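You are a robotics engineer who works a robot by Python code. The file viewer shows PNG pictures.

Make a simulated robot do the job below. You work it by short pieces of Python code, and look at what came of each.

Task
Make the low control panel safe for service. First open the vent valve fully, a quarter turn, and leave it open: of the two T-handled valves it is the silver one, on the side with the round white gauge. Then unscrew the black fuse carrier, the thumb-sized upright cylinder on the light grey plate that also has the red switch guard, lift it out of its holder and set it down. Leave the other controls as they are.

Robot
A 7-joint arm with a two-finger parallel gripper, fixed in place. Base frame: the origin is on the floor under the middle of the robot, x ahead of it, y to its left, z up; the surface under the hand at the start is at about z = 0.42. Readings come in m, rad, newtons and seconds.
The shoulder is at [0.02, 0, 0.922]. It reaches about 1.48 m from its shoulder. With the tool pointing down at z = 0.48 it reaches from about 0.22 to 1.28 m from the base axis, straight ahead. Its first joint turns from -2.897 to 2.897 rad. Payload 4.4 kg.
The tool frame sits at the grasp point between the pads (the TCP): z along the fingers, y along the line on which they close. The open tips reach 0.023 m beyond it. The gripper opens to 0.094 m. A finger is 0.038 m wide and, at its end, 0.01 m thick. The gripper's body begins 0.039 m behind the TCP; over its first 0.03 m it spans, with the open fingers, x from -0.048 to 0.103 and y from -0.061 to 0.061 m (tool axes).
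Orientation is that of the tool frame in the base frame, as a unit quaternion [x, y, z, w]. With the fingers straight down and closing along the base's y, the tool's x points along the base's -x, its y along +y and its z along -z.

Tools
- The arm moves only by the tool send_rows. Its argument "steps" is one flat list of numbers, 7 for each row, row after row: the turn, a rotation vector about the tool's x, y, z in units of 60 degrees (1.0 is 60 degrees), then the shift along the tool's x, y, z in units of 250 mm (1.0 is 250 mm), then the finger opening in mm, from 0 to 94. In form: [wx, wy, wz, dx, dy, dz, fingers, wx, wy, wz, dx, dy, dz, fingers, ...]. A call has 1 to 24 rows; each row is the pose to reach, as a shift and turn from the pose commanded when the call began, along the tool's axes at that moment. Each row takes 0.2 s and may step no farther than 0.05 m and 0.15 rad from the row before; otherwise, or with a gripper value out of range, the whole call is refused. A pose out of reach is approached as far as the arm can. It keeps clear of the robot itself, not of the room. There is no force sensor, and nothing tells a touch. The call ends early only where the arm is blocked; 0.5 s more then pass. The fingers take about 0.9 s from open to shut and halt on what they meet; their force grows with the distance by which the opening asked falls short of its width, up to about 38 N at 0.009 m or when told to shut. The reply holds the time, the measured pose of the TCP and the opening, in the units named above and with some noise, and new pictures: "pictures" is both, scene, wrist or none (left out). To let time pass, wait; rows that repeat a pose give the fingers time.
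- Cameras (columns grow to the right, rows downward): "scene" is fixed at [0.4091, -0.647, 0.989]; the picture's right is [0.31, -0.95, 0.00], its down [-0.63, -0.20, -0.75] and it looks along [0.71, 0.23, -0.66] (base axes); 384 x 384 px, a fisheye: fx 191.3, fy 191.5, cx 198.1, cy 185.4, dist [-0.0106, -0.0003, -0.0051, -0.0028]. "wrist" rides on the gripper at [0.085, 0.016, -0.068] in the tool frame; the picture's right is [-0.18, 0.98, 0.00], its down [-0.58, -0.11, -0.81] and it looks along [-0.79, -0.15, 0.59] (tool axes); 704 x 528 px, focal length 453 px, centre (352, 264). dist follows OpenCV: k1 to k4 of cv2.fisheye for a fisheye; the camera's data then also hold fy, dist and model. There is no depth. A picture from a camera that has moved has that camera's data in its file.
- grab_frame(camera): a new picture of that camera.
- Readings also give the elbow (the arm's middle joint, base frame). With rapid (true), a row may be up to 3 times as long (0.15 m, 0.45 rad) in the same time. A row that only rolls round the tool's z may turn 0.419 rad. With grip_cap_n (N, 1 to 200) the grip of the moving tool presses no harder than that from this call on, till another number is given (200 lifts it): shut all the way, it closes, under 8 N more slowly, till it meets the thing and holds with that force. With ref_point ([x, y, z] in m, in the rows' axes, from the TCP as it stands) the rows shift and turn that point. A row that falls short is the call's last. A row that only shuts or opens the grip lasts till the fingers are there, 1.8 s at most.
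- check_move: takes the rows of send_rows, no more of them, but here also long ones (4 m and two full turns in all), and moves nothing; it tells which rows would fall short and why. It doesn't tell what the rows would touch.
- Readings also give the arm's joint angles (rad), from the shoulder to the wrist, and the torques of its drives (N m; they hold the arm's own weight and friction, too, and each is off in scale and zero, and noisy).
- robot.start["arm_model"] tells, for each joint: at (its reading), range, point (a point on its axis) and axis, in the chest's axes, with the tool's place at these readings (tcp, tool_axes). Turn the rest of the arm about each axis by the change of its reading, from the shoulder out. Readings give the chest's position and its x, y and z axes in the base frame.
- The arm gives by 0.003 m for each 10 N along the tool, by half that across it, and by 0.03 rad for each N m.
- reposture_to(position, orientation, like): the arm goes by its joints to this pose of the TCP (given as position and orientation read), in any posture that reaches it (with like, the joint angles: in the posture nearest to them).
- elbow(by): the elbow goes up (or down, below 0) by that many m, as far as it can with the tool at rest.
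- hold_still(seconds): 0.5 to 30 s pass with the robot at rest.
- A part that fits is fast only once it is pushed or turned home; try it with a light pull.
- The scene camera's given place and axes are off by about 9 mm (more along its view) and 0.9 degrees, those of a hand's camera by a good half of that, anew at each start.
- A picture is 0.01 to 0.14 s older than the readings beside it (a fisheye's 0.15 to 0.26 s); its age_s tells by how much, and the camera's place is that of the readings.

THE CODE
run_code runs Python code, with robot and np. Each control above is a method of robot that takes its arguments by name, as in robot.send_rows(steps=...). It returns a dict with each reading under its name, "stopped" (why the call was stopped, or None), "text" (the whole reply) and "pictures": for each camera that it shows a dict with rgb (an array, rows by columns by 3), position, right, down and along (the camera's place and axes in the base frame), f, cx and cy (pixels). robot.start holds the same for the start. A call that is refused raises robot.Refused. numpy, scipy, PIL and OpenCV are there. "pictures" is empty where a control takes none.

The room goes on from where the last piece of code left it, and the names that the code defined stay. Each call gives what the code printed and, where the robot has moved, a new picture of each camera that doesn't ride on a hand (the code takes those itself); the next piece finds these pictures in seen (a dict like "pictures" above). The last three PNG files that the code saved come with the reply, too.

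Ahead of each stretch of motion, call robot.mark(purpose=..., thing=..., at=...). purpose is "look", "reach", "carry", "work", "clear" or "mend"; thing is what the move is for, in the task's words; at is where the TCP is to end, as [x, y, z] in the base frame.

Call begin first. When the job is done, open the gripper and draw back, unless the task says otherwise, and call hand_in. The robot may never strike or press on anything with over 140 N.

Request:
begin()

```text
The code runs in /workdir/runs/start0.
time: 0.0
position: [0.8125, -0.0738, 0.673]
orientation: [-0.001, 1.0, -0.001, 0.0]
grip_width: 0.094
joint angles: [0.093, 0.497, 0.44, 1.723, -0.005, 0.482, -0.087]
joint torques: [0.54, -50.32, -56.71, -10.92, 0.0, -0.23, -0.11]
elbow: [0.4813, -0.0417, 1.3823]
chest position: [0.0003, 0.0003, 0.9217]
chest axes: [[1.0, 0.0004, 0.0], [-0.0004, 1.0, 0.0], [0.0, 0.0, 1.0]]
at 0 s; pictures: scene
```

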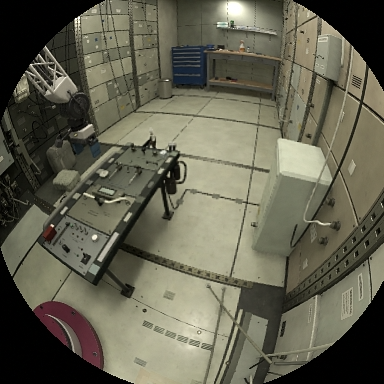

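```python
import numpy as np, cv2
from PIL import Image
print({k:(v if k!='pictures' else list(v.keys())) for k,v in robot.start.items()})
s=robot.grab_frame(camera='scene'); w=robot.grab_frame(camera='wrist')
print(s['text']); print(w['text'])
sp=s['pictures']['scene']; wp=w['pictures']['wrist']
print({k:v for k,v in sp.items() if k!='rgb'}); print({k:v for k,v in wp.items() if k!='rgb'})
Image.fromarray(sp['rgb']).crop((0,100,220,320)).resize((1100,1100),Image.BICUBIC).save('s.png')
Image.fromarray(wp['rgb']).resize((1408,1056),Image.BICUBIC).save('w.png')
```

```text
{'stopped': None, 'text': 'time: 0.0\nposition: [0.8125, -0.0738, 0.673]\norientation: [-0.001, 1.0, -0.001, 0.0]\ngrip_width: 0.094\njoint angles: [0.093, 0.497, 0.44, 1.723, -0.005, 0.482, -0.087]\njoint torques: [0.54, -50.32, -56.71, -10.92, 0.0, -0.23, -0.11]\nelbow: [0.4813, -0.0417, 1.3823]\nchest position: [0.0003, 0.0003, 0.9217]\nchest axes: [[1.0, 0.0004, 0.0], [-0.0004, 1.0, 0.0], [0.0, 0.0, 1.0]]', 'time': 0.0, 'position': [0.8125, -0.0738, 0.673], 'orientation': [-0.001, 1.0, -0.001, 0.0], 'grip_width': 0.094, 'joint angles': [0.093, 0.497, 0.44, 1.723, -0.005, 0.482, -0.087], 'joint torques': [0.54, -50.32, -56.71, -10.92, 0.0, -0.23, -0.11], 'elbow': [0.4813, -0.0417, 1.3823], 'chest position': [0.0003, 0.0003, 0.9217], 'chest axes': [[1.0, 0.0004, 0.0], [-0.0004, 1.0, 0.0], [0.0, 0.0, 1.0]], 'pictures': ['scene', 'wrist'], 'arm_model': {'at': [0.09215, 0.49812, 0.43895, 1.72247, -0.00471, 0.48189, -0.08779], 'range': [[-2.86234, 2.86234], [-1.46608, 2.05949], [-0.45379, 1.65806], [0.03491, 2.56563], [-2.86234, 2.86234], [-2.00713, 2.00713], [-3.00197, 3.00197]], 'point': [[0.02, 0.0, -0.2219], [0.02, 0.0, 0.0], [0.1808, -0.0149, 0.2969], [0.4809, -0.0426, 0.4577], [0.6162, -0.0551, 0.3034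], [0.8121, -0.0732, -0.0725], [0.8121, -0.0733, -0.1425]], 'axis': [[0.0, 0.0, -1.0], [0.092, 0.9958, 0.0], [0.092, 0.9958, 0.0], [0.092, 0.9958, 0.0], [0.4617, -0.0426, -0.886], [0.0879, 0.9961, -0.0022], [0.0, -0.0022, -1.0]], 'slides': [False, False, False, False, False, False, False], 'tcp': [0.8121, -0.0735, -0.2495], 'tool_axes': [[-1.0, 0.0002, 0.0], [0.0002, 1.0, -0.0022], [0.0, -0.0022, -1.0]]}}
taken
taken
{'position': array([ 0.4091, -0.647 ,  0.989 ]), 'right': array([ 0.3081, -0.9514,  0.    ]), 'down': array([-0.6314, -0.2045, -0.748 ]), 'along': array([ 0.7117,  0.2304, -0.6637]), 'f': 191.3, 'cx': 198.1, 'cy': 185.4, 'fy': 191.5, 'dist': array([-0.0106, -0.0003, -0.0051, -0.0028]), 'model': 'fisheye', 'age_s': 0.213}
{'position': array([ 0.7269, -0.0549,  0.7408]), 'right': array([ 1.828e-01,  9.831e-01, -9.000e-04]), 'down': array([ 0.5813, -0.1073,  0.8065]), 'along': array([ 0.7928, -0.1481, -0.5912]), 'f': 453.0, 'cx': 352.0, 'cy': 264.0, 'age_s': 0.084}
at 0 s; pictures: s.png, w.png
```

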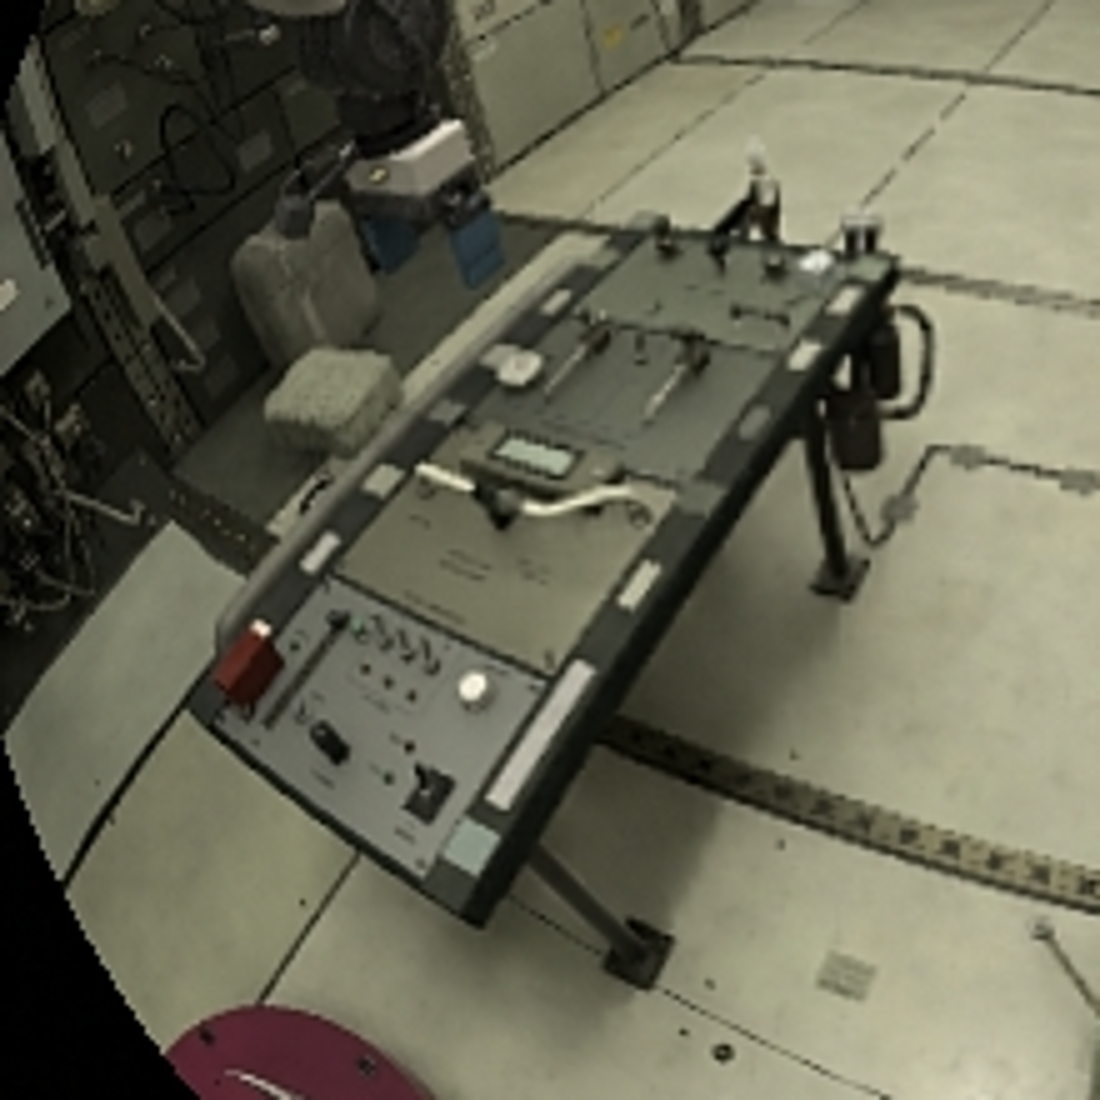

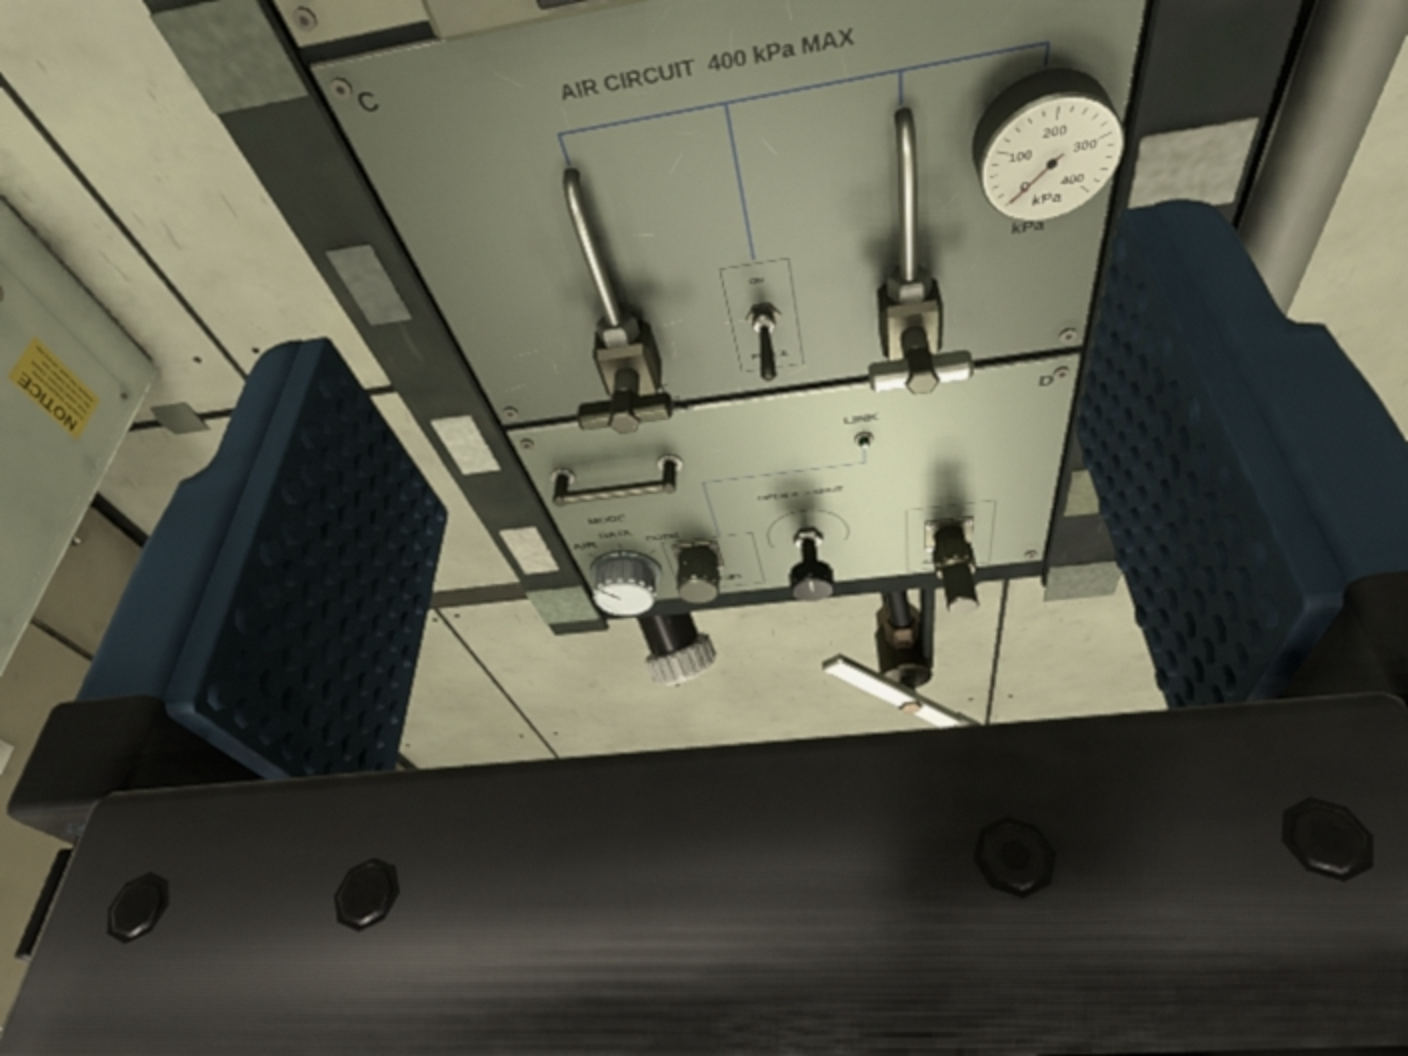

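```python
from scipy.spatial.transform import Rotation as Rot
def ray(c,u,v):
    if c.get('model')=='fisheye':
        K=np.array([[c['f'],0,c['cx']],[0,c['fy'],c['cy']],[0,0,1]])
        xd=(u-c['cx'])/c['f']; yd=(v-c['cy'])/c['fy']; td=np.hypot(xd,yd); k=c['dist']; t=td
        for _ in range(30): t=td/(1+k[0]*t**2+k[1]*t**4+k[2]*t**6+k[3]*t**8)
        d=np.array([xd/td*np.sin(t),yd/td*np.sin(t),np.cos(t)])
    else:
        d=np.array([(u-c['cx'])/c['f'],(v-c['cy'])/c['f'],1.])
    D=d[0]*np.array(c['right'])+d[1]*np.array(c['down'])+d[2]*np.array(c['along'])
    return np.array(c['position']),D/np.linalg.norm(D)
def proj(c,P):
    q=np.array(P)-np.array(c['position']); x,y,z=q@c['right'],q@c['down'],q@c['along']
    if c.get('model')=='fisheye':
        r=np.hypot(x,y); t=np.arctan2(r,z); k=c['dist']; td=t*(1+k[0]*t**2+k[1]*t**4+k[2]*t**6+k[3]*t**8)
        return np.array([c['cx']+c['f']*td*x/r,c['cy']+c['fy']*td*y/r])
    return np.array([c['cx']+c['f']*x/z,c['cy']+c['f']*y/z])
def tri(obs):
    A=np.zeros((3,3));b=np.zeros(3)
    for c,u,v in obs:
        o,d=ray(c,u,v); M=np.eye(3)-np.outer(d,d); A+=M;b+=M@o
    P=np.linalg.solve(A,b)
    return P,[np.round(proj(c,P)-[u,v],1) for c,u,v in obs]
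def onz(c,u,v,z):
    o,d=ray(c,u,v); return o+d*(z-o[2])/d[2]
def avg(cam,n=8):
    ps=[robot.grab_frame(camera=cam)['pictures'][cam] for _ in range(n)]
    c=dict(ps[-1]); c['rgb']=np.mean([p['rgb'].astype(float) for p in ps],0).round().astype(np.uint8)
    for k in ['position','right','down','along']: c[k]=np.mean([p[k] for p in ps],0)
    return c
def crop(c,box,sc,name,gamma=1.0,grid=None):
    from PIL import ImageDraw
    a=c['rgb'].astype(float)/255
    a=(a**gamma*255).astype(np.uint8)
    im=Image.fromarray(a).crop(box).resize(((box[2]-box[0])*sc,(box[3]-box[1])*sc),Image.BICUBIC)
    if grid:
        d=ImageDraw.Draw(im)
        for x in range((box[0]//grid+1)*grid,box[2],grid):
            X=(x-box[0]+.5)*sc; d.line([(X,0),(X,10)],fill=(255,255,0)); d.text((X+2,10),str(x),fill=(255,255,0))
            for y in range((box[1]//grid+1)*grid,box[3],grid):
                Y=(y-box[1]+.5)*sc; d.line([(X-2,Y),(X+2,Y)],fill=(255,0,255)); d.line([(X,Y-2),(X,Y+2)],fill=(255,0,255))
        for y in range((box[1]//grid+1)*grid,box[3],grid):
            Y=(y-box[1]+.5)*sc; d.line([(0,Y),(10,Y)],fill=(255,255,0)); d.text((12,Y-5),str(y),fill=(255,255,0))
    im.save(name); return im
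S0=avg('scene',12); W0=avg('wrist',6)
crop(S0,(85,120,185,220),11,'s1.png',0.8,10)
crop(S0,(30,195,130,295),11,'s2.png',0.8,10)
crop(W0,(410,20,580,220),6,'w1.png',0.9,20)
```

```text
at 0 s; pictures: s1.png, s2.png, w1.png
```

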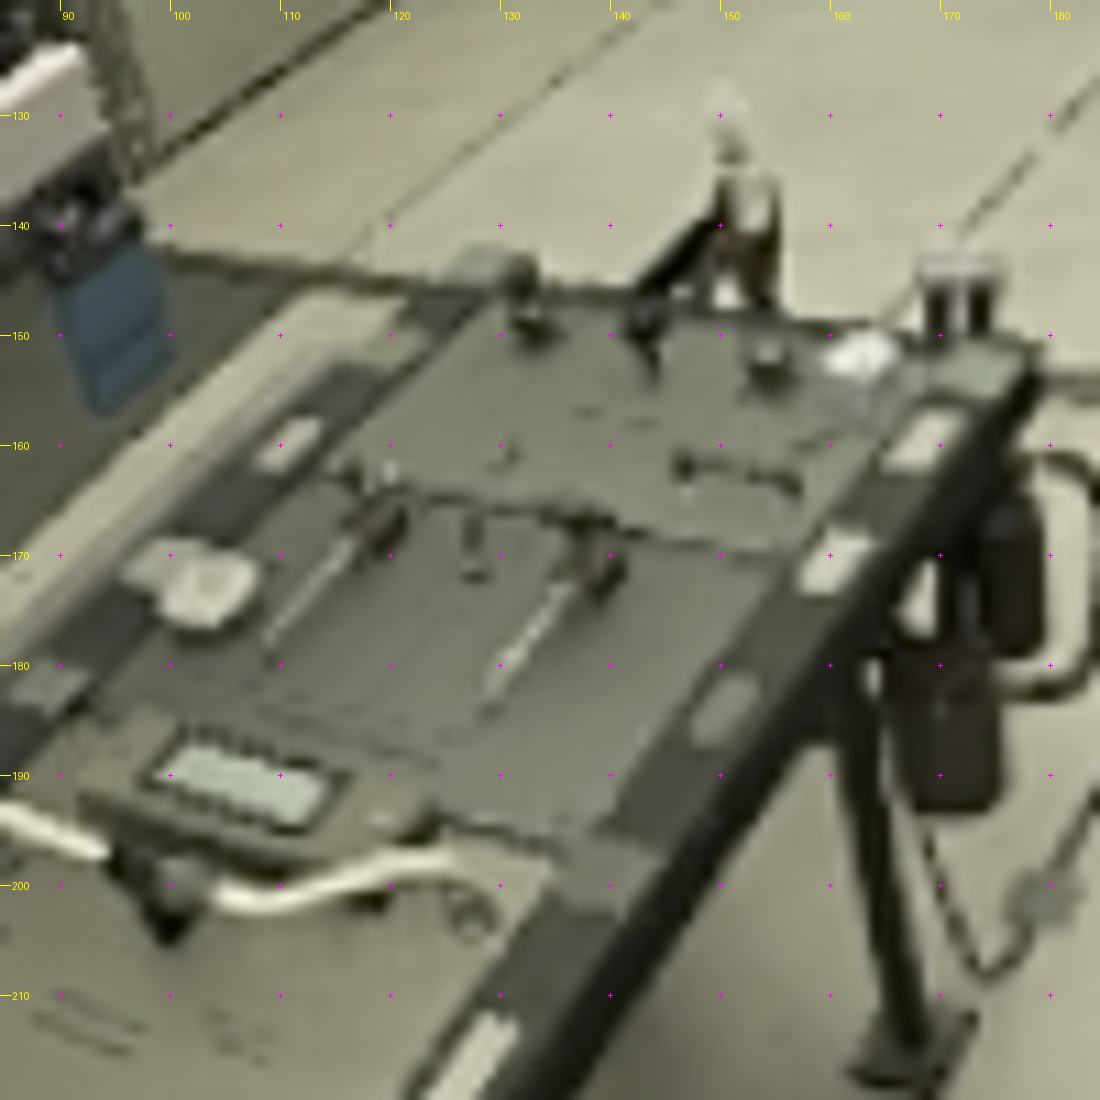

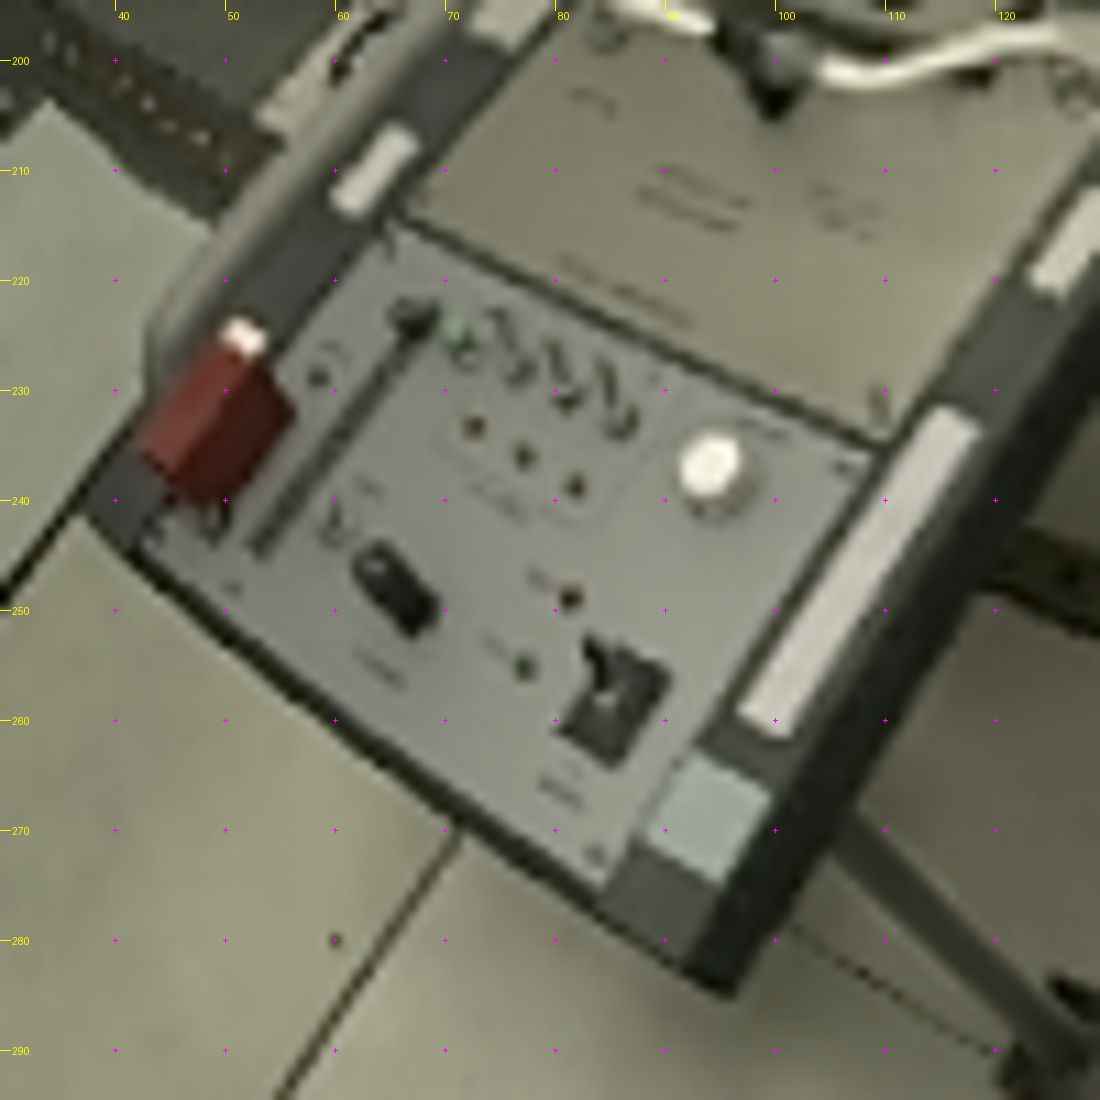

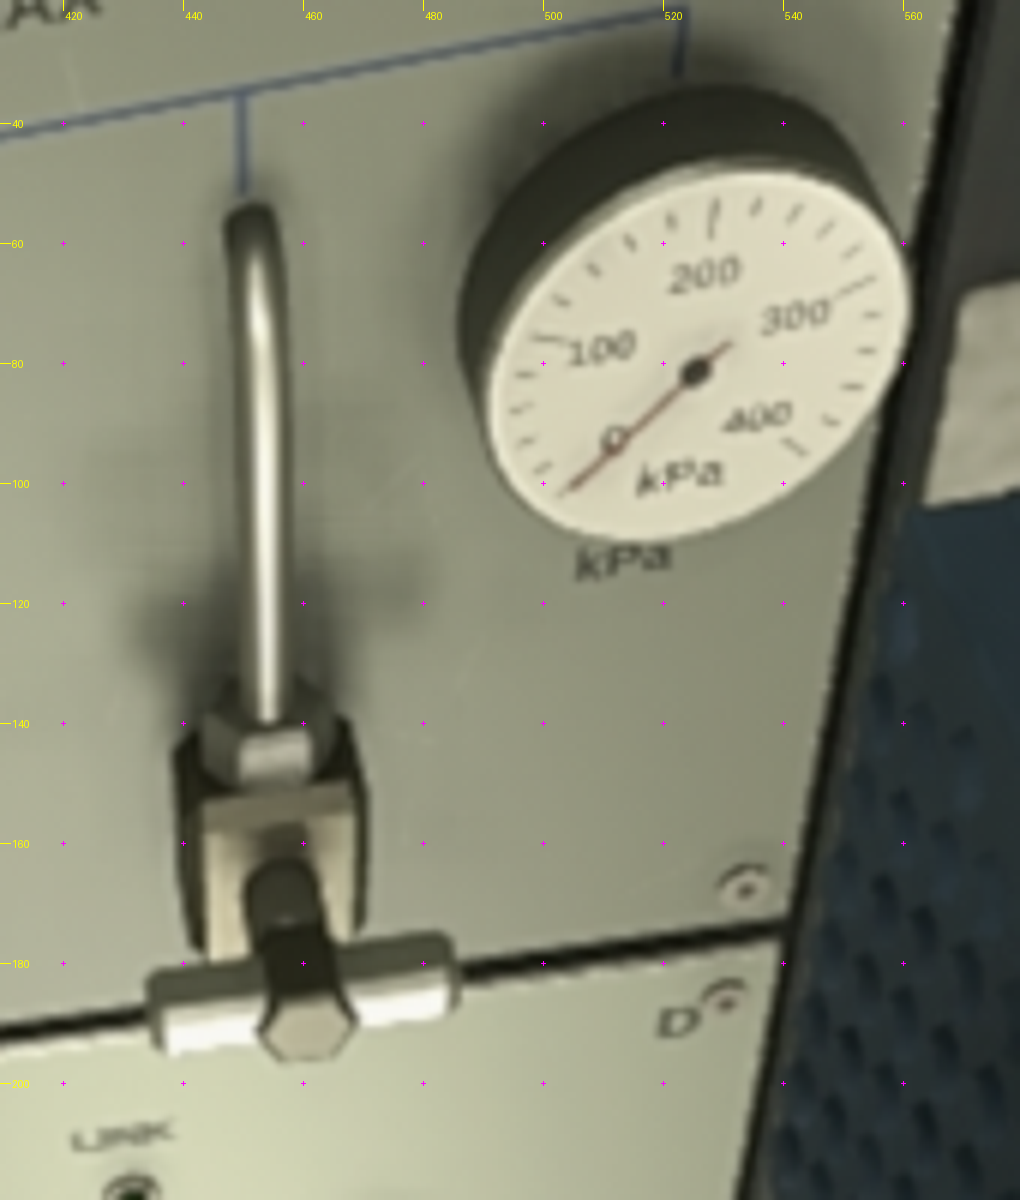

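```python
pairs={'gauge':((525.5,81.3),(103.5,172.3)),
'valveS top':((460.5,191),(117.5,163)),
'valveL top':((312.5,210),(136.5,166.5)),
'pipeS foot':((451,56),(108.8,179.5)),
'pipeL foot':((285,87),(129,184.3)),
'knobwhite':((311,298),(162.8,151.8)),
'link':((432,220),(131,160.8)),
'tape1':((232.5,222.5),(160.3,170.7)),
'tape2':((264,275),(168.3,159.5)),
'tape0':((185,142.5),(150.5,184)),
'toggle base':((381.5,158),(127.7,171.5)),
}
for k,(a,b) in pairs.items():
    P,e=tri([(W0,*a),(S0,*b)]); print(k,P.round(4),e)
for z in [0.41,0.42,0.43]:
    print(z,'C corner',onz(W0,157,32,z).round(3),onz(W0,253,214,z).round(3),onz(W0,540,175,z).round(3))
    print('  fuse base',onz(S0,67,250,z).round(3), 'corners',[onz(S0,*p,z).round(3) for p in [(41,244),(84,277),(109,236),(66,214)]])
crop(W0,(240,150,520,370),5,'w1.png',0.9,20)
```

```text
gauge [0.9334 0.0321 0.4459] [array([-1.4,  5.6]), array([-0.4,  0.6])]
valveS top [ 1.0108 -0.0148  0.4639] [array([-0.1, -1. ]), array([ 0.1, -0.2])]
valveL top [ 1.0056 -0.142   0.4696] [array([-0.1, -0.5]), array([ 0. , -0.1])]
pipeS foot [ 0.9126 -0.0177  0.4289] [array([-0.6,  3. ]), array([-0.2,  0.3])]
pipeL foot [ 0.9166 -0.1431  0.4267] [array([-0.1,  3.6]), array([-0.3,  0.5])]
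knobwhite [ 1.1883 -0.1921  0.4466] [array([0.3, 2.9]), array([-0.1,  0.7])]
link [ 1.0917 -0.038   0.4249] [array([0. , 1.4]), array([-0.1,  0.3])]
tape1 [ 1.0543 -0.2427  0.4282] [array([0.1, 1.5]), array([-0.1,  0.3])]
tape2 [ 1.1505 -0.2417  0.4306] [array([0.2, 2.3]), array([-0.1,  0.5])]
tape0 [ 0.9508 -0.2432  0.4272] [array([0.2, 2.6]), array([-0.2,  0.4])]
toggle base [ 0.9993 -0.0791  0.4268] [array([-0.1,  2.8]), array([-0.2,  0.4])]
0.41 C corner [ 0.864 -0.225  0.41 ] [ 1.062 -0.226  0.41 ] [1.06  0.069 0.41 ]
  fuse base [ 0.511 -0.076  0.41 ] corners [array([0.46 , 0.081, 0.41 ]), array([ 0.458, -0.219,  0.41 ]), array([ 0.649, -0.212,  0.41 ]), array([0.653, 0.073, 0.41 ])]
0.42 C corner [ 0.86 -0.22  0.42] [ 1.052 -0.221  0.42 ] [1.05  0.065 0.42 ]
  fuse base [ 0.509 -0.086  0.42 ] corners [array([0.459, 0.068, 0.42 ]), array([ 0.457, -0.226,  0.42 ]), array([ 0.645, -0.22 ,  0.42 ]), array([0.649, 0.06 , 0.42 ])]
0.43 C corner [ 0.856 -0.215  0.43 ] [ 1.042 -0.215  0.43 ] [1.04  0.062 0.43 ]
  fuse base [ 0.508 -0.096  0.43 ] corners [array([0.458, 0.056, 0.43 ]), array([ 0.457, -0.234,  0.43 ]), array([ 0.641, -0.227,  0.43 ]), array([0.645, 0.048, 0.43 ])]
at 0 s; pictures: w1.png
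```

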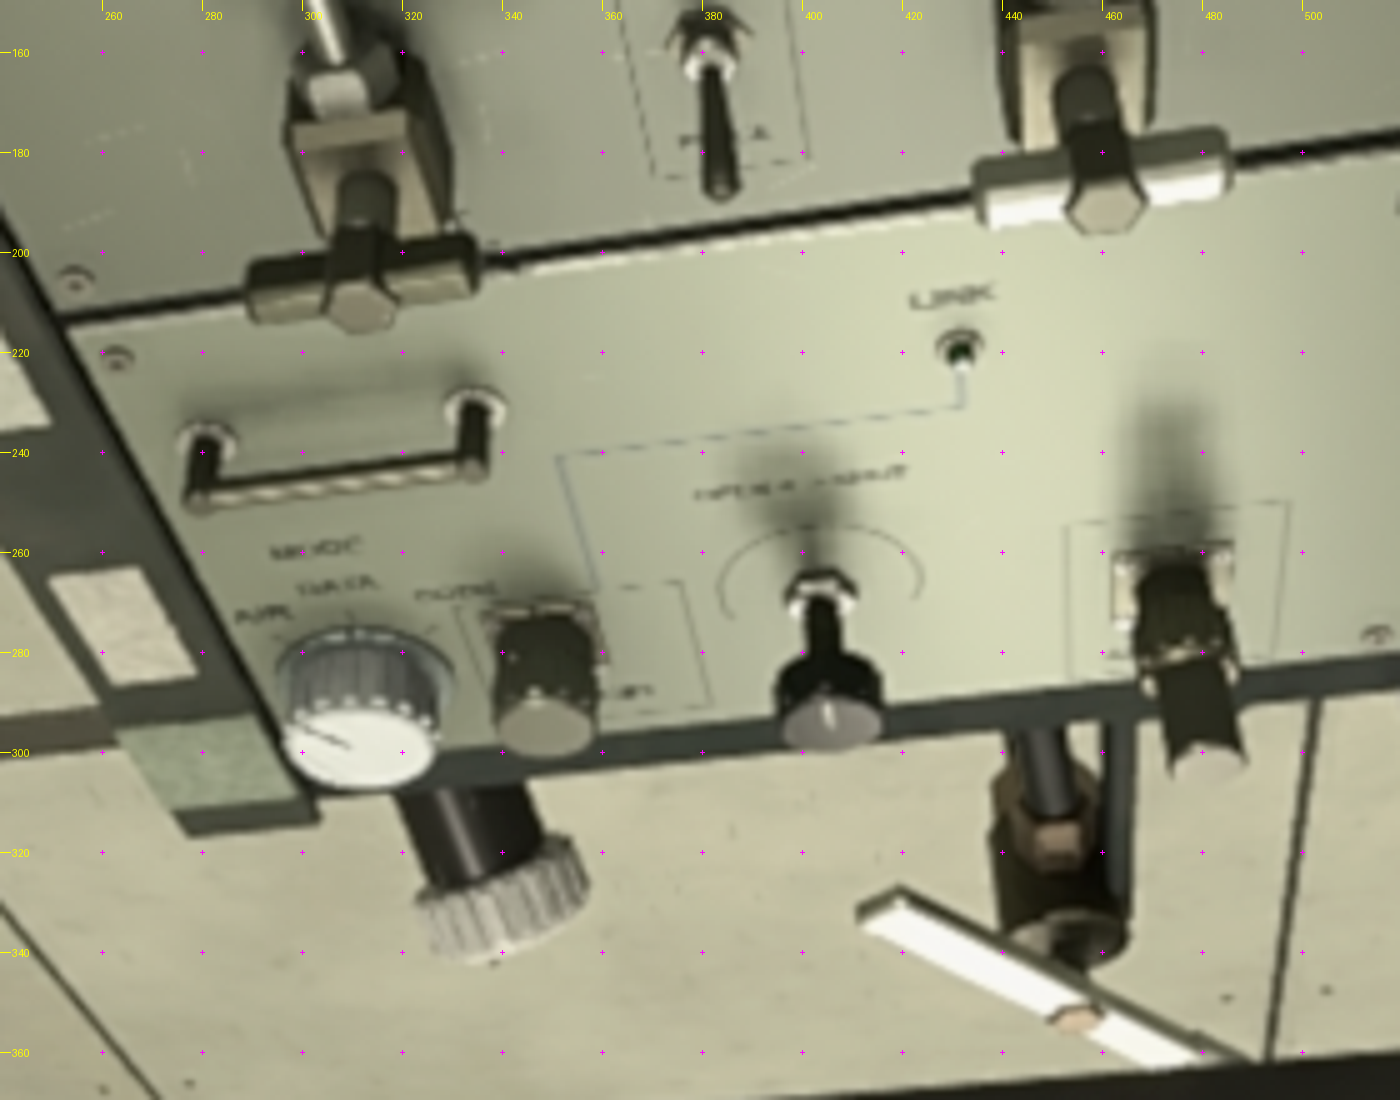

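```python
am=robot.start['arm_model']
R_DOWN=np.array([[-1,0,0],[0,1,0],[0,0,-1.]])
def Ryaw(deg): return Rot.from_euler('z',deg,degrees=True).as_matrix()@R_DOWN
def meas(r): return np.array(r['position']),Rot.from_quat(r['orientation']).as_matrix()
p0,R0=meas(robot.start)
cmd={'p':np.array([0.8123,-0.0736,0.6727]),'R':R_DOWN.copy(),'yaw':0.,'g':94.}
def rows_for(poses):
    out=[]
    for p,R,g in poses:
        w=Rot.from_matrix(cmd['R'].T@R).as_rotvec()/np.radians(60)
        d=cmd['R'].T@(np.array(p)-cmd['p'])/0.25
        out+= [*w,*d,g]
    return [float(x) for x in out]
def prof(n,a=0.3):
    t=np.linspace(0,1,2001); v=np.minimum(1,np.minimum(t/a,(1-t)/a)); v=0.5-0.5*np.cos(np.pi*v); s=np.cumsum(v); s/=s[-1]
    return np.interp(np.arange(1,n+1)/n,t,s)
def path(p,yaw,g,n,a=0.3):
    return [(cmd['p']+(np.array(p)-cmd['p'])*s, cmd['yaw']+(yaw-cmd['yaw'])*s, cmd['g']+(g-cmd['g'])*s) for s in prof(n,a)]
log=[]
def go(pl,check=False,**kw):
    # pl: list of (p,yaw,g); rotation vector about tool z kept unwrapped
    st=[]
    for p,y,g in pl:
        d=cmd['R'].T@(np.array(p)-cmd['p'])/0.25
        st+=[0.,0.,float(-(y-cmd['yaw'])/60),*map(float,d),float(np.clip(g,0,94))]
    if check: return robot.check_move(steps=st)
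    r=robot.send_rows(steps=st,**kw)
    cmd.update(p=np.array(pl[-1][0],float),yaw=pl[-1][1],g=pl[-1][2],R=Ryaw(pl[-1][1]))
    log.append(r); show(r); return r
def show(r):
    p,R=meas(r); E=R@R_DOWN.T
    print('t',r['time'],'stopped',r['stopped'],'p',p,'cmd',cmd['p'].round(4),'yaw/tilt',Rot.from_matrix(E).as_euler('zyx',degrees=True).round(2),'cmdyaw',cmd['yaw'],'grip',r['grip_width'])
    print('  q',r['joint angles'],'tau',r['joint torques'])
for sx in (1,-1):
    for sy in (1,-1):
        print(sx,sy,proj(W0,p0+R0@[0.019*sx,0.047*sy,0.023]).round(1))
pl=path([1.011,-0.015,0.53],-90,45,15,0.25)
print(go(pl,check=True)['text'])
print(np.abs(np.diff([0]+[x[1] for x in pl])).max())
crop(W0,(60,140,260,400),5,'w1.png',0.5,20)
crop(W0,(510,80,704,380),4,'w2.png',0.5,20)
```

```text
1 1 [528.1  97.3]
1 -1 [147.1 157.6]
-1 1 [512.1 210.7]
-1 -1 [211.  247.8]
every row is in reach
8.000000000000007
at 0 s; pictures: scene, w1.png, w2.png
```

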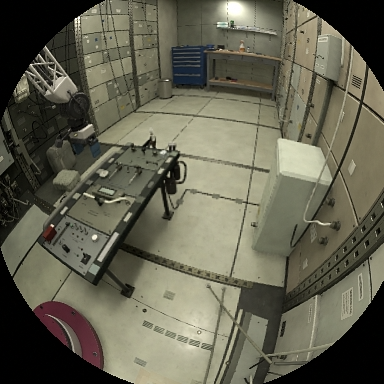

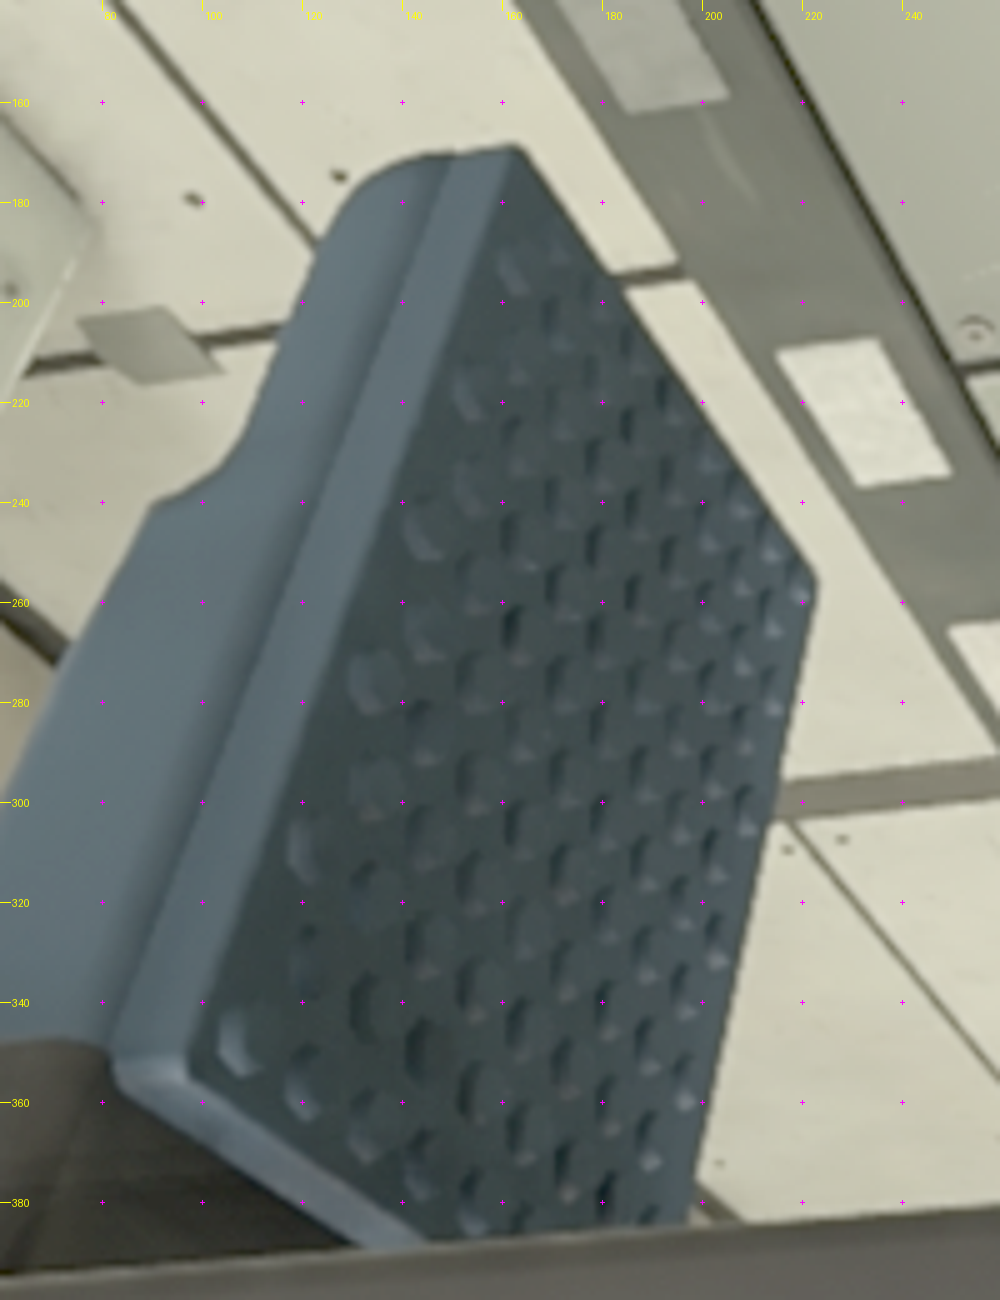

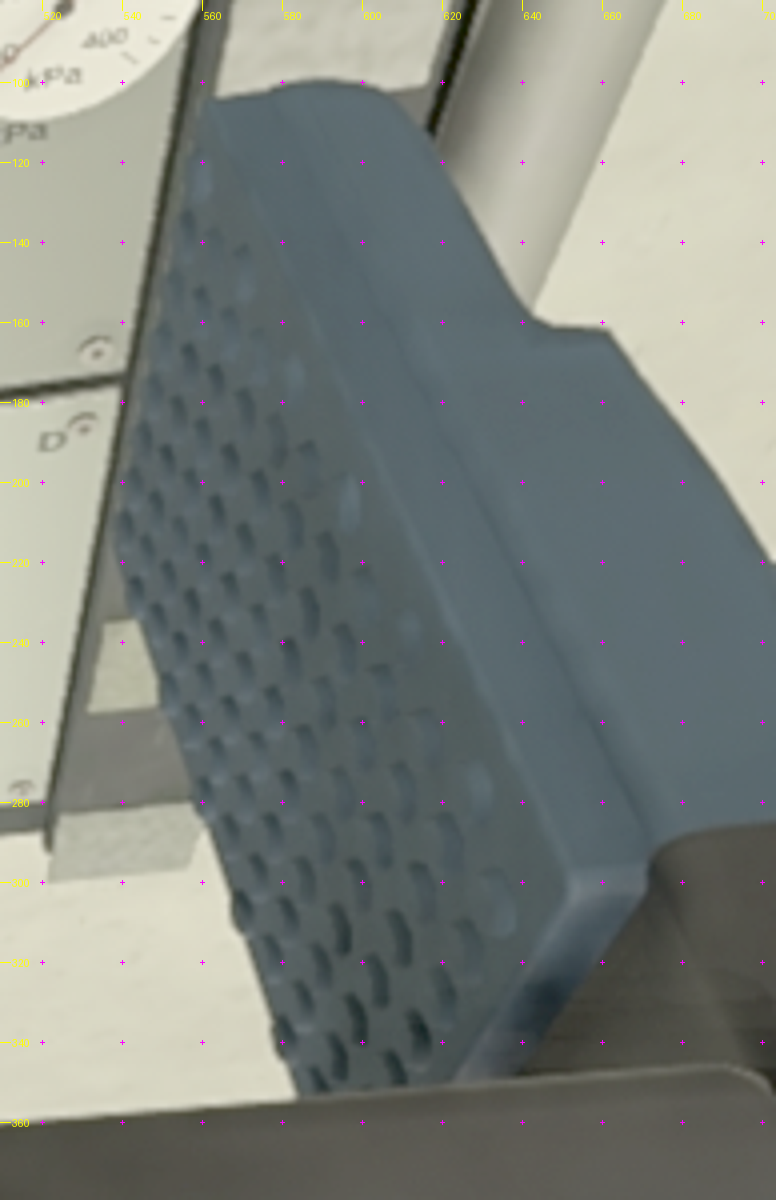

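```python
# nominal camera in tool frame
Rc0=np.c_[W0['right'],W0['down'],W0['along']]
Rn=R0.T@np.c_[robot.start['pictures']['wrist']['right'],robot.start['pictures']['wrist']['down'],robot.start['pictures']['wrist']['along']]
tn=R0.T@(np.array(robot.start['pictures']['wrist']['position'])-p0)
print(Rn,tn)
robot.mark(purpose='reach',thing='vent valve (silver T-handle)',at=[1.011,-0.012,0.472])
r=go(path([1.011,-0.012,0.53],-90,45,15,0.25))
W1=avg('wrist',6)
print({k:v for k,v in W1.items() if k!='rgb'})
crop(W1,(0,0,704,400),2,'w1.png',0.8,50)
```

```text
[[-0.18476583 -0.58108262 -0.7925034 ]
 [ 0.98273227 -0.11007517 -0.14850261]
 [-0.00106583 -0.80628262  0.5914966 ]] [ 0.08556216  0.01893552 -0.06783784]
t 4.2 stopped None p [ 1.0092 -0.0138  0.53  ] cmd [ 1.011 -0.012  0.53 ] yaw/tilt [-89.84  -0.16   0.  ] cmdyaw -90.0 grip 0.045
  q [0.014, 0.887, 0.367, 1.292, 0.0, 0.597, 1.557] tau [0.88, -65.9, -64.78, -12.93, -0.06, -0.32, -0.18]
{'position': array([1.0246, 0.073 , 0.5991]), 'right': array([ 0.9829, -0.1839,  0.001 ]), 'down': array([-0.1097, -0.582 ,  0.8057]), 'along': array([-0.1477, -0.7921, -0.5923]), 'f': 453.0, 'cx': 352.0, 'cy': 264.0, 'age_s': 0.079}
at 4 s; pictures: scene, w1.png
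```

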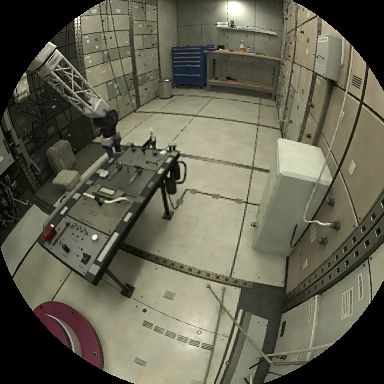

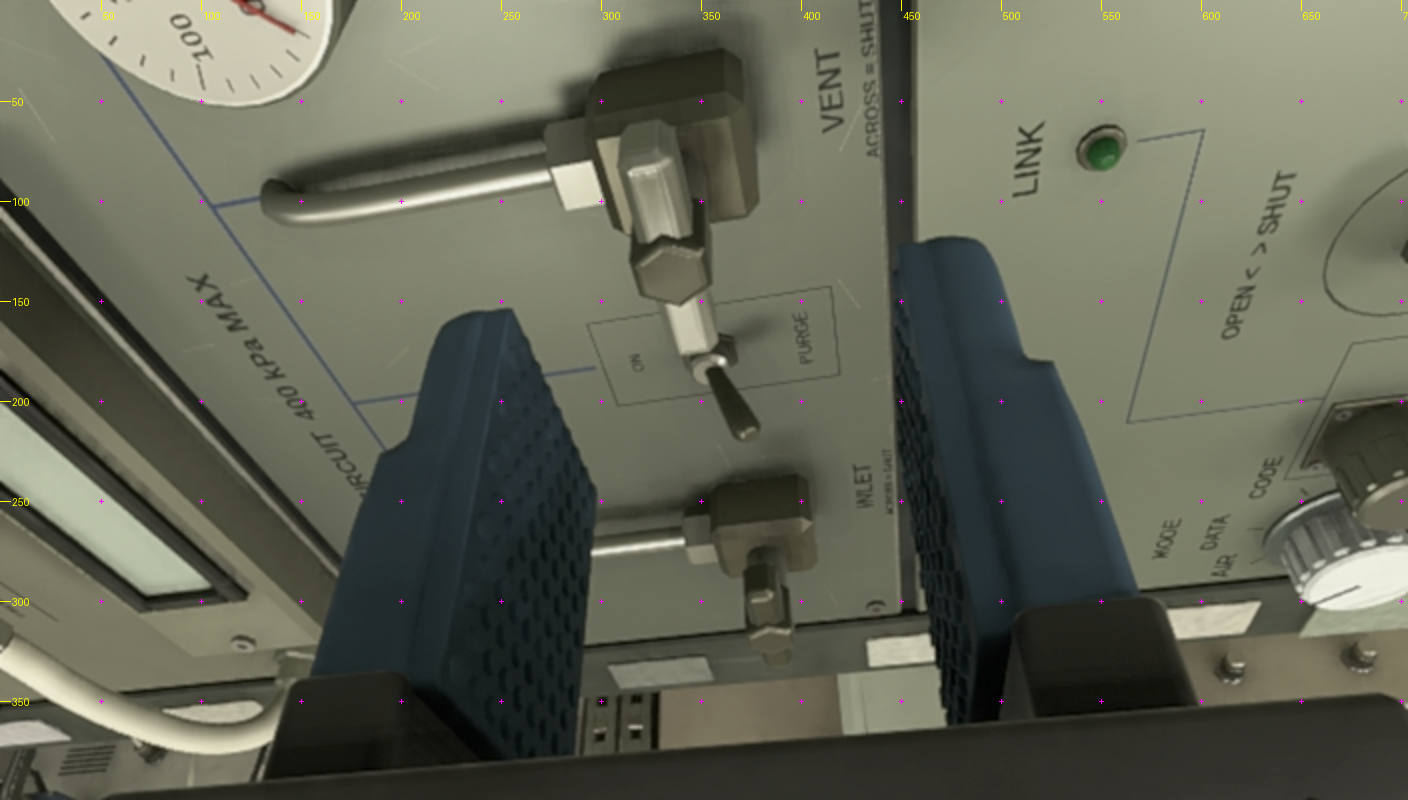

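```python
gs=[robot.grab_frame(camera='wrist') for _ in range(5)]
for g in gs: print(list(g.keys()),g['pictures']['wrist']['position'],g['pictures']['wrist']['along'])
crop(W1,(230,10,460,260),5,'w1.png',0.8,20)
crop(W1,(330,220,480,350),8,'w2.png',0.7,10)
crop(W1,(430,40,620,230),6,'w3.png',0.6,20)
```

```text
['stopped', 'text', 'taken', 'pictures'] [1.0246 0.073  0.5991] [-0.1477 -0.7921 -0.5923]
['stopped', 'text', 'taken', 'pictures'] [1.0246 0.073  0.5991] [-0.1477 -0.7921 -0.5923]
['stopped', 'text', 'taken', 'pictures'] [1.0246 0.073  0.5991] [-0.1477 -0.7921 -0.5923]
['stopped', 'text', 'taken', 'pictures'] [1.0246 0.073  0.5991] [-0.1477 -0.7921 -0.5923]
['stopped', 'text', 'taken', 'pictures'] [1.0246 0.073  0.5991] [-0.1477 -0.7921 -0.5923]
at 4 s; pictures: w1.png, w2.png, w3.png
```

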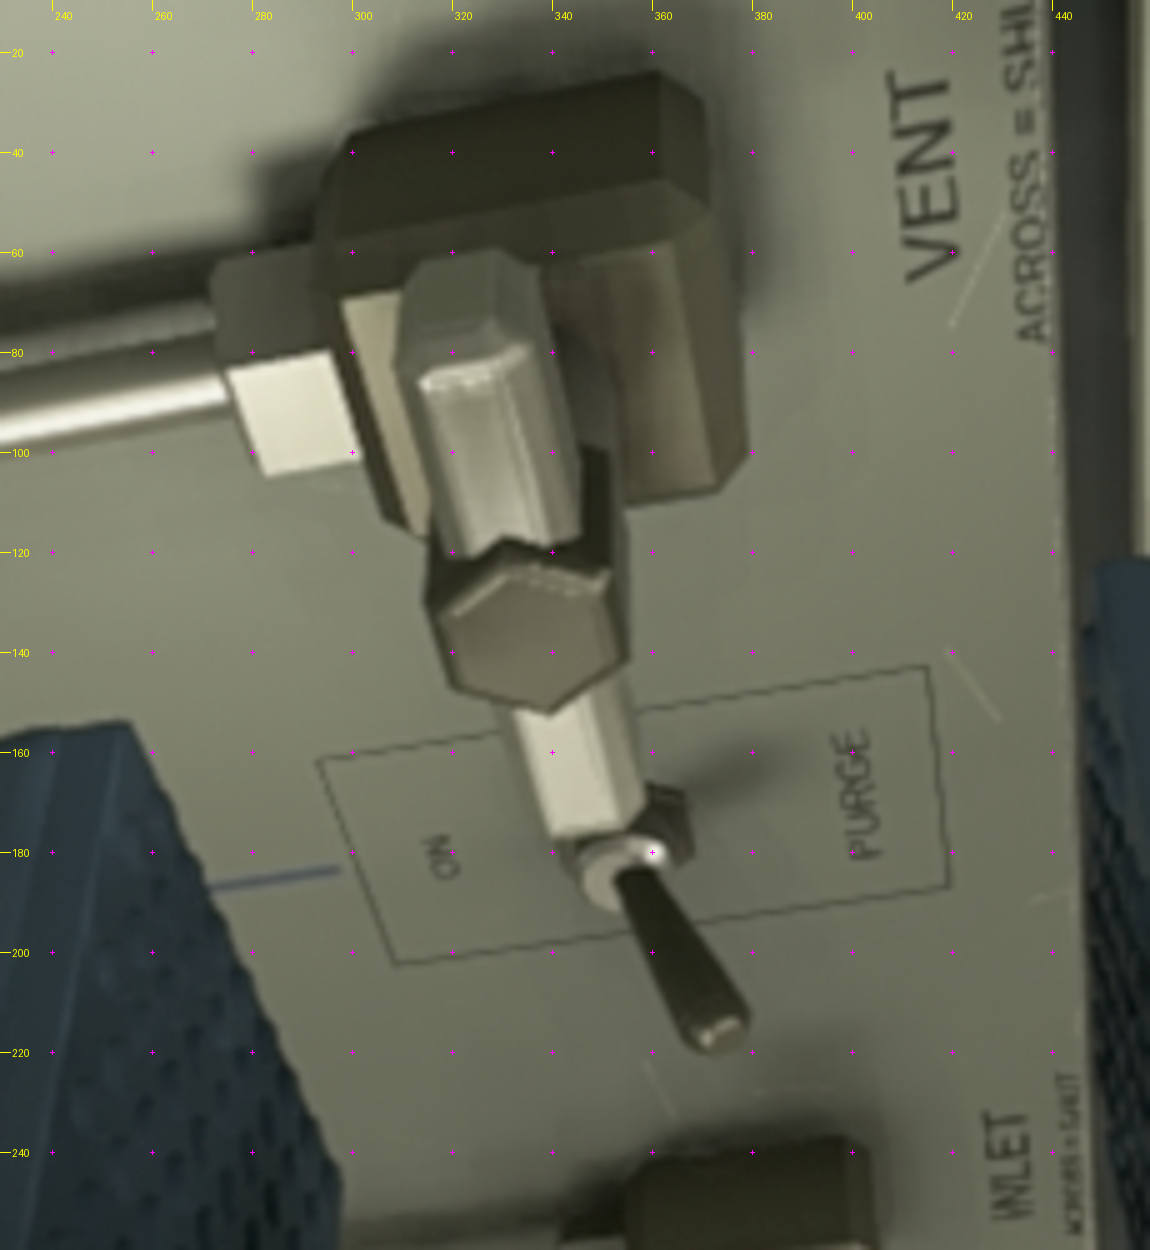

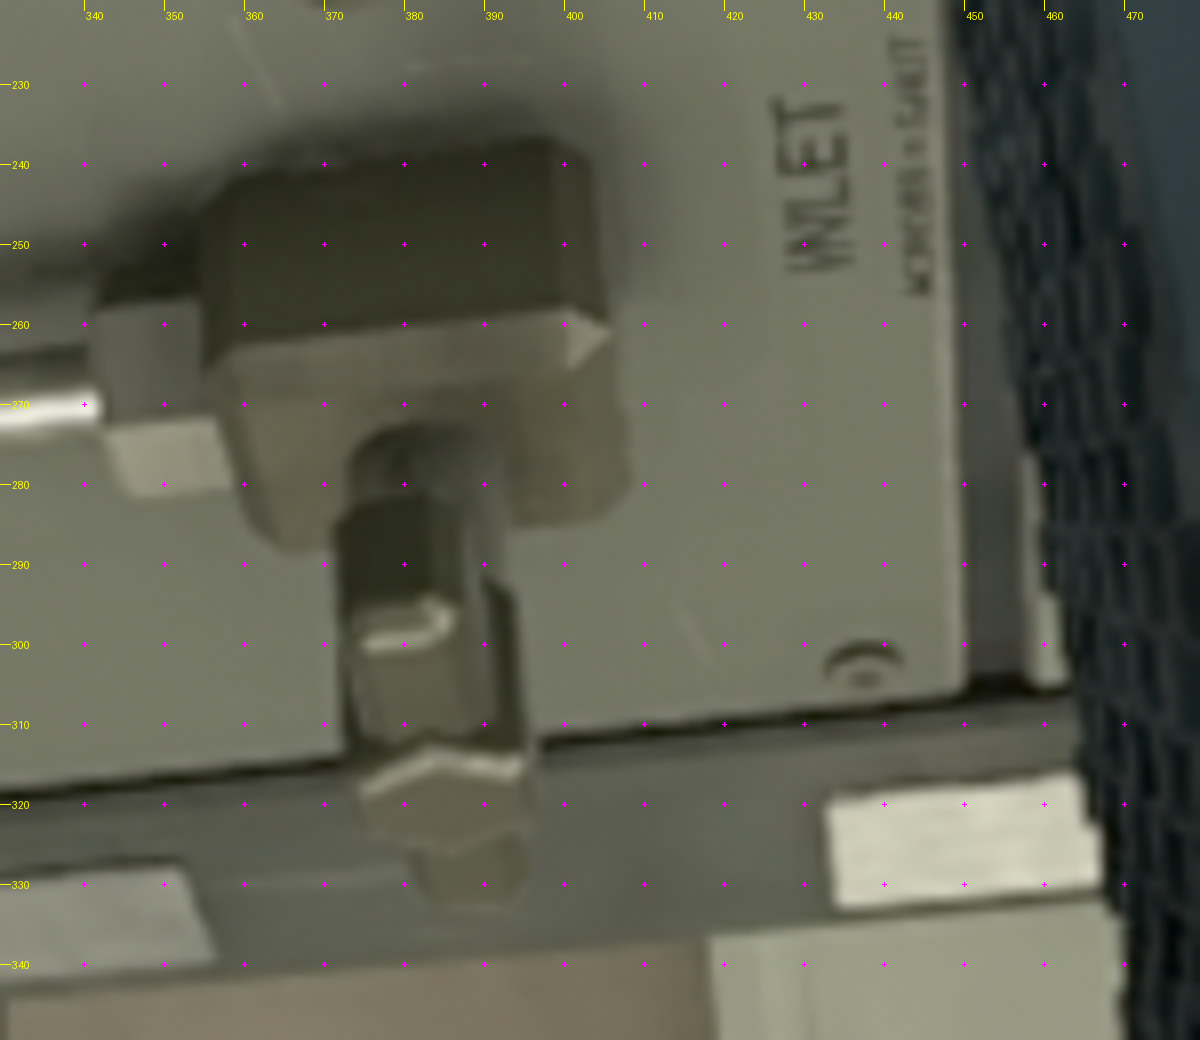

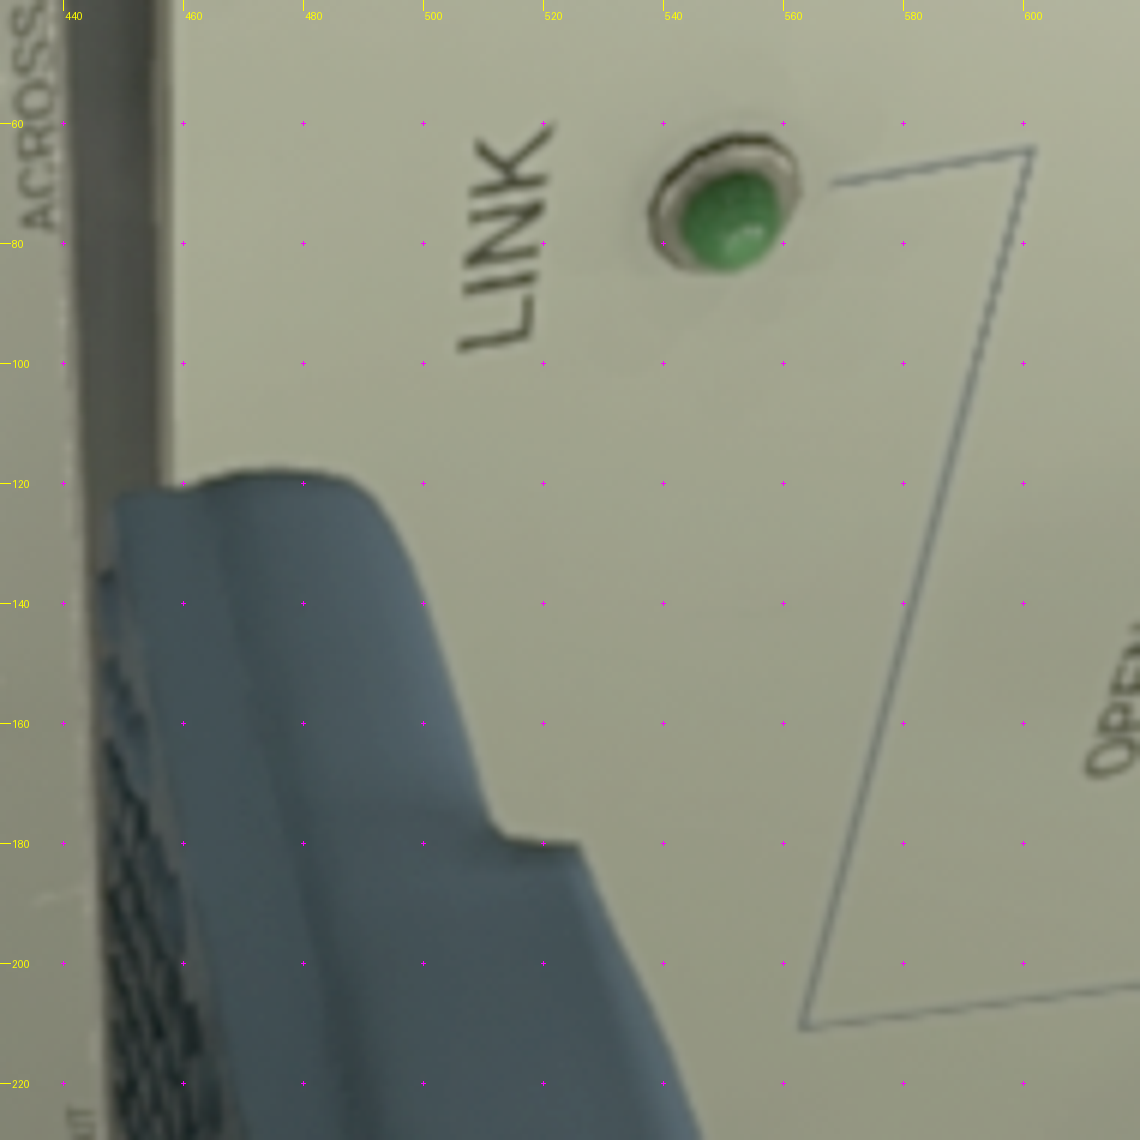

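```python
crop(W0,(270,20,470,200),6,'w1.png',0.9,20)
crop(W1,(80,80,320,360),5,'w2.png',0.7,20)
print(robot.start['pictures']['wrist']['position'], g['taken'])
```

```text
[ 0.7269 -0.0549  0.7408]
at 4 s; pictures: w1.png, w2.png
```

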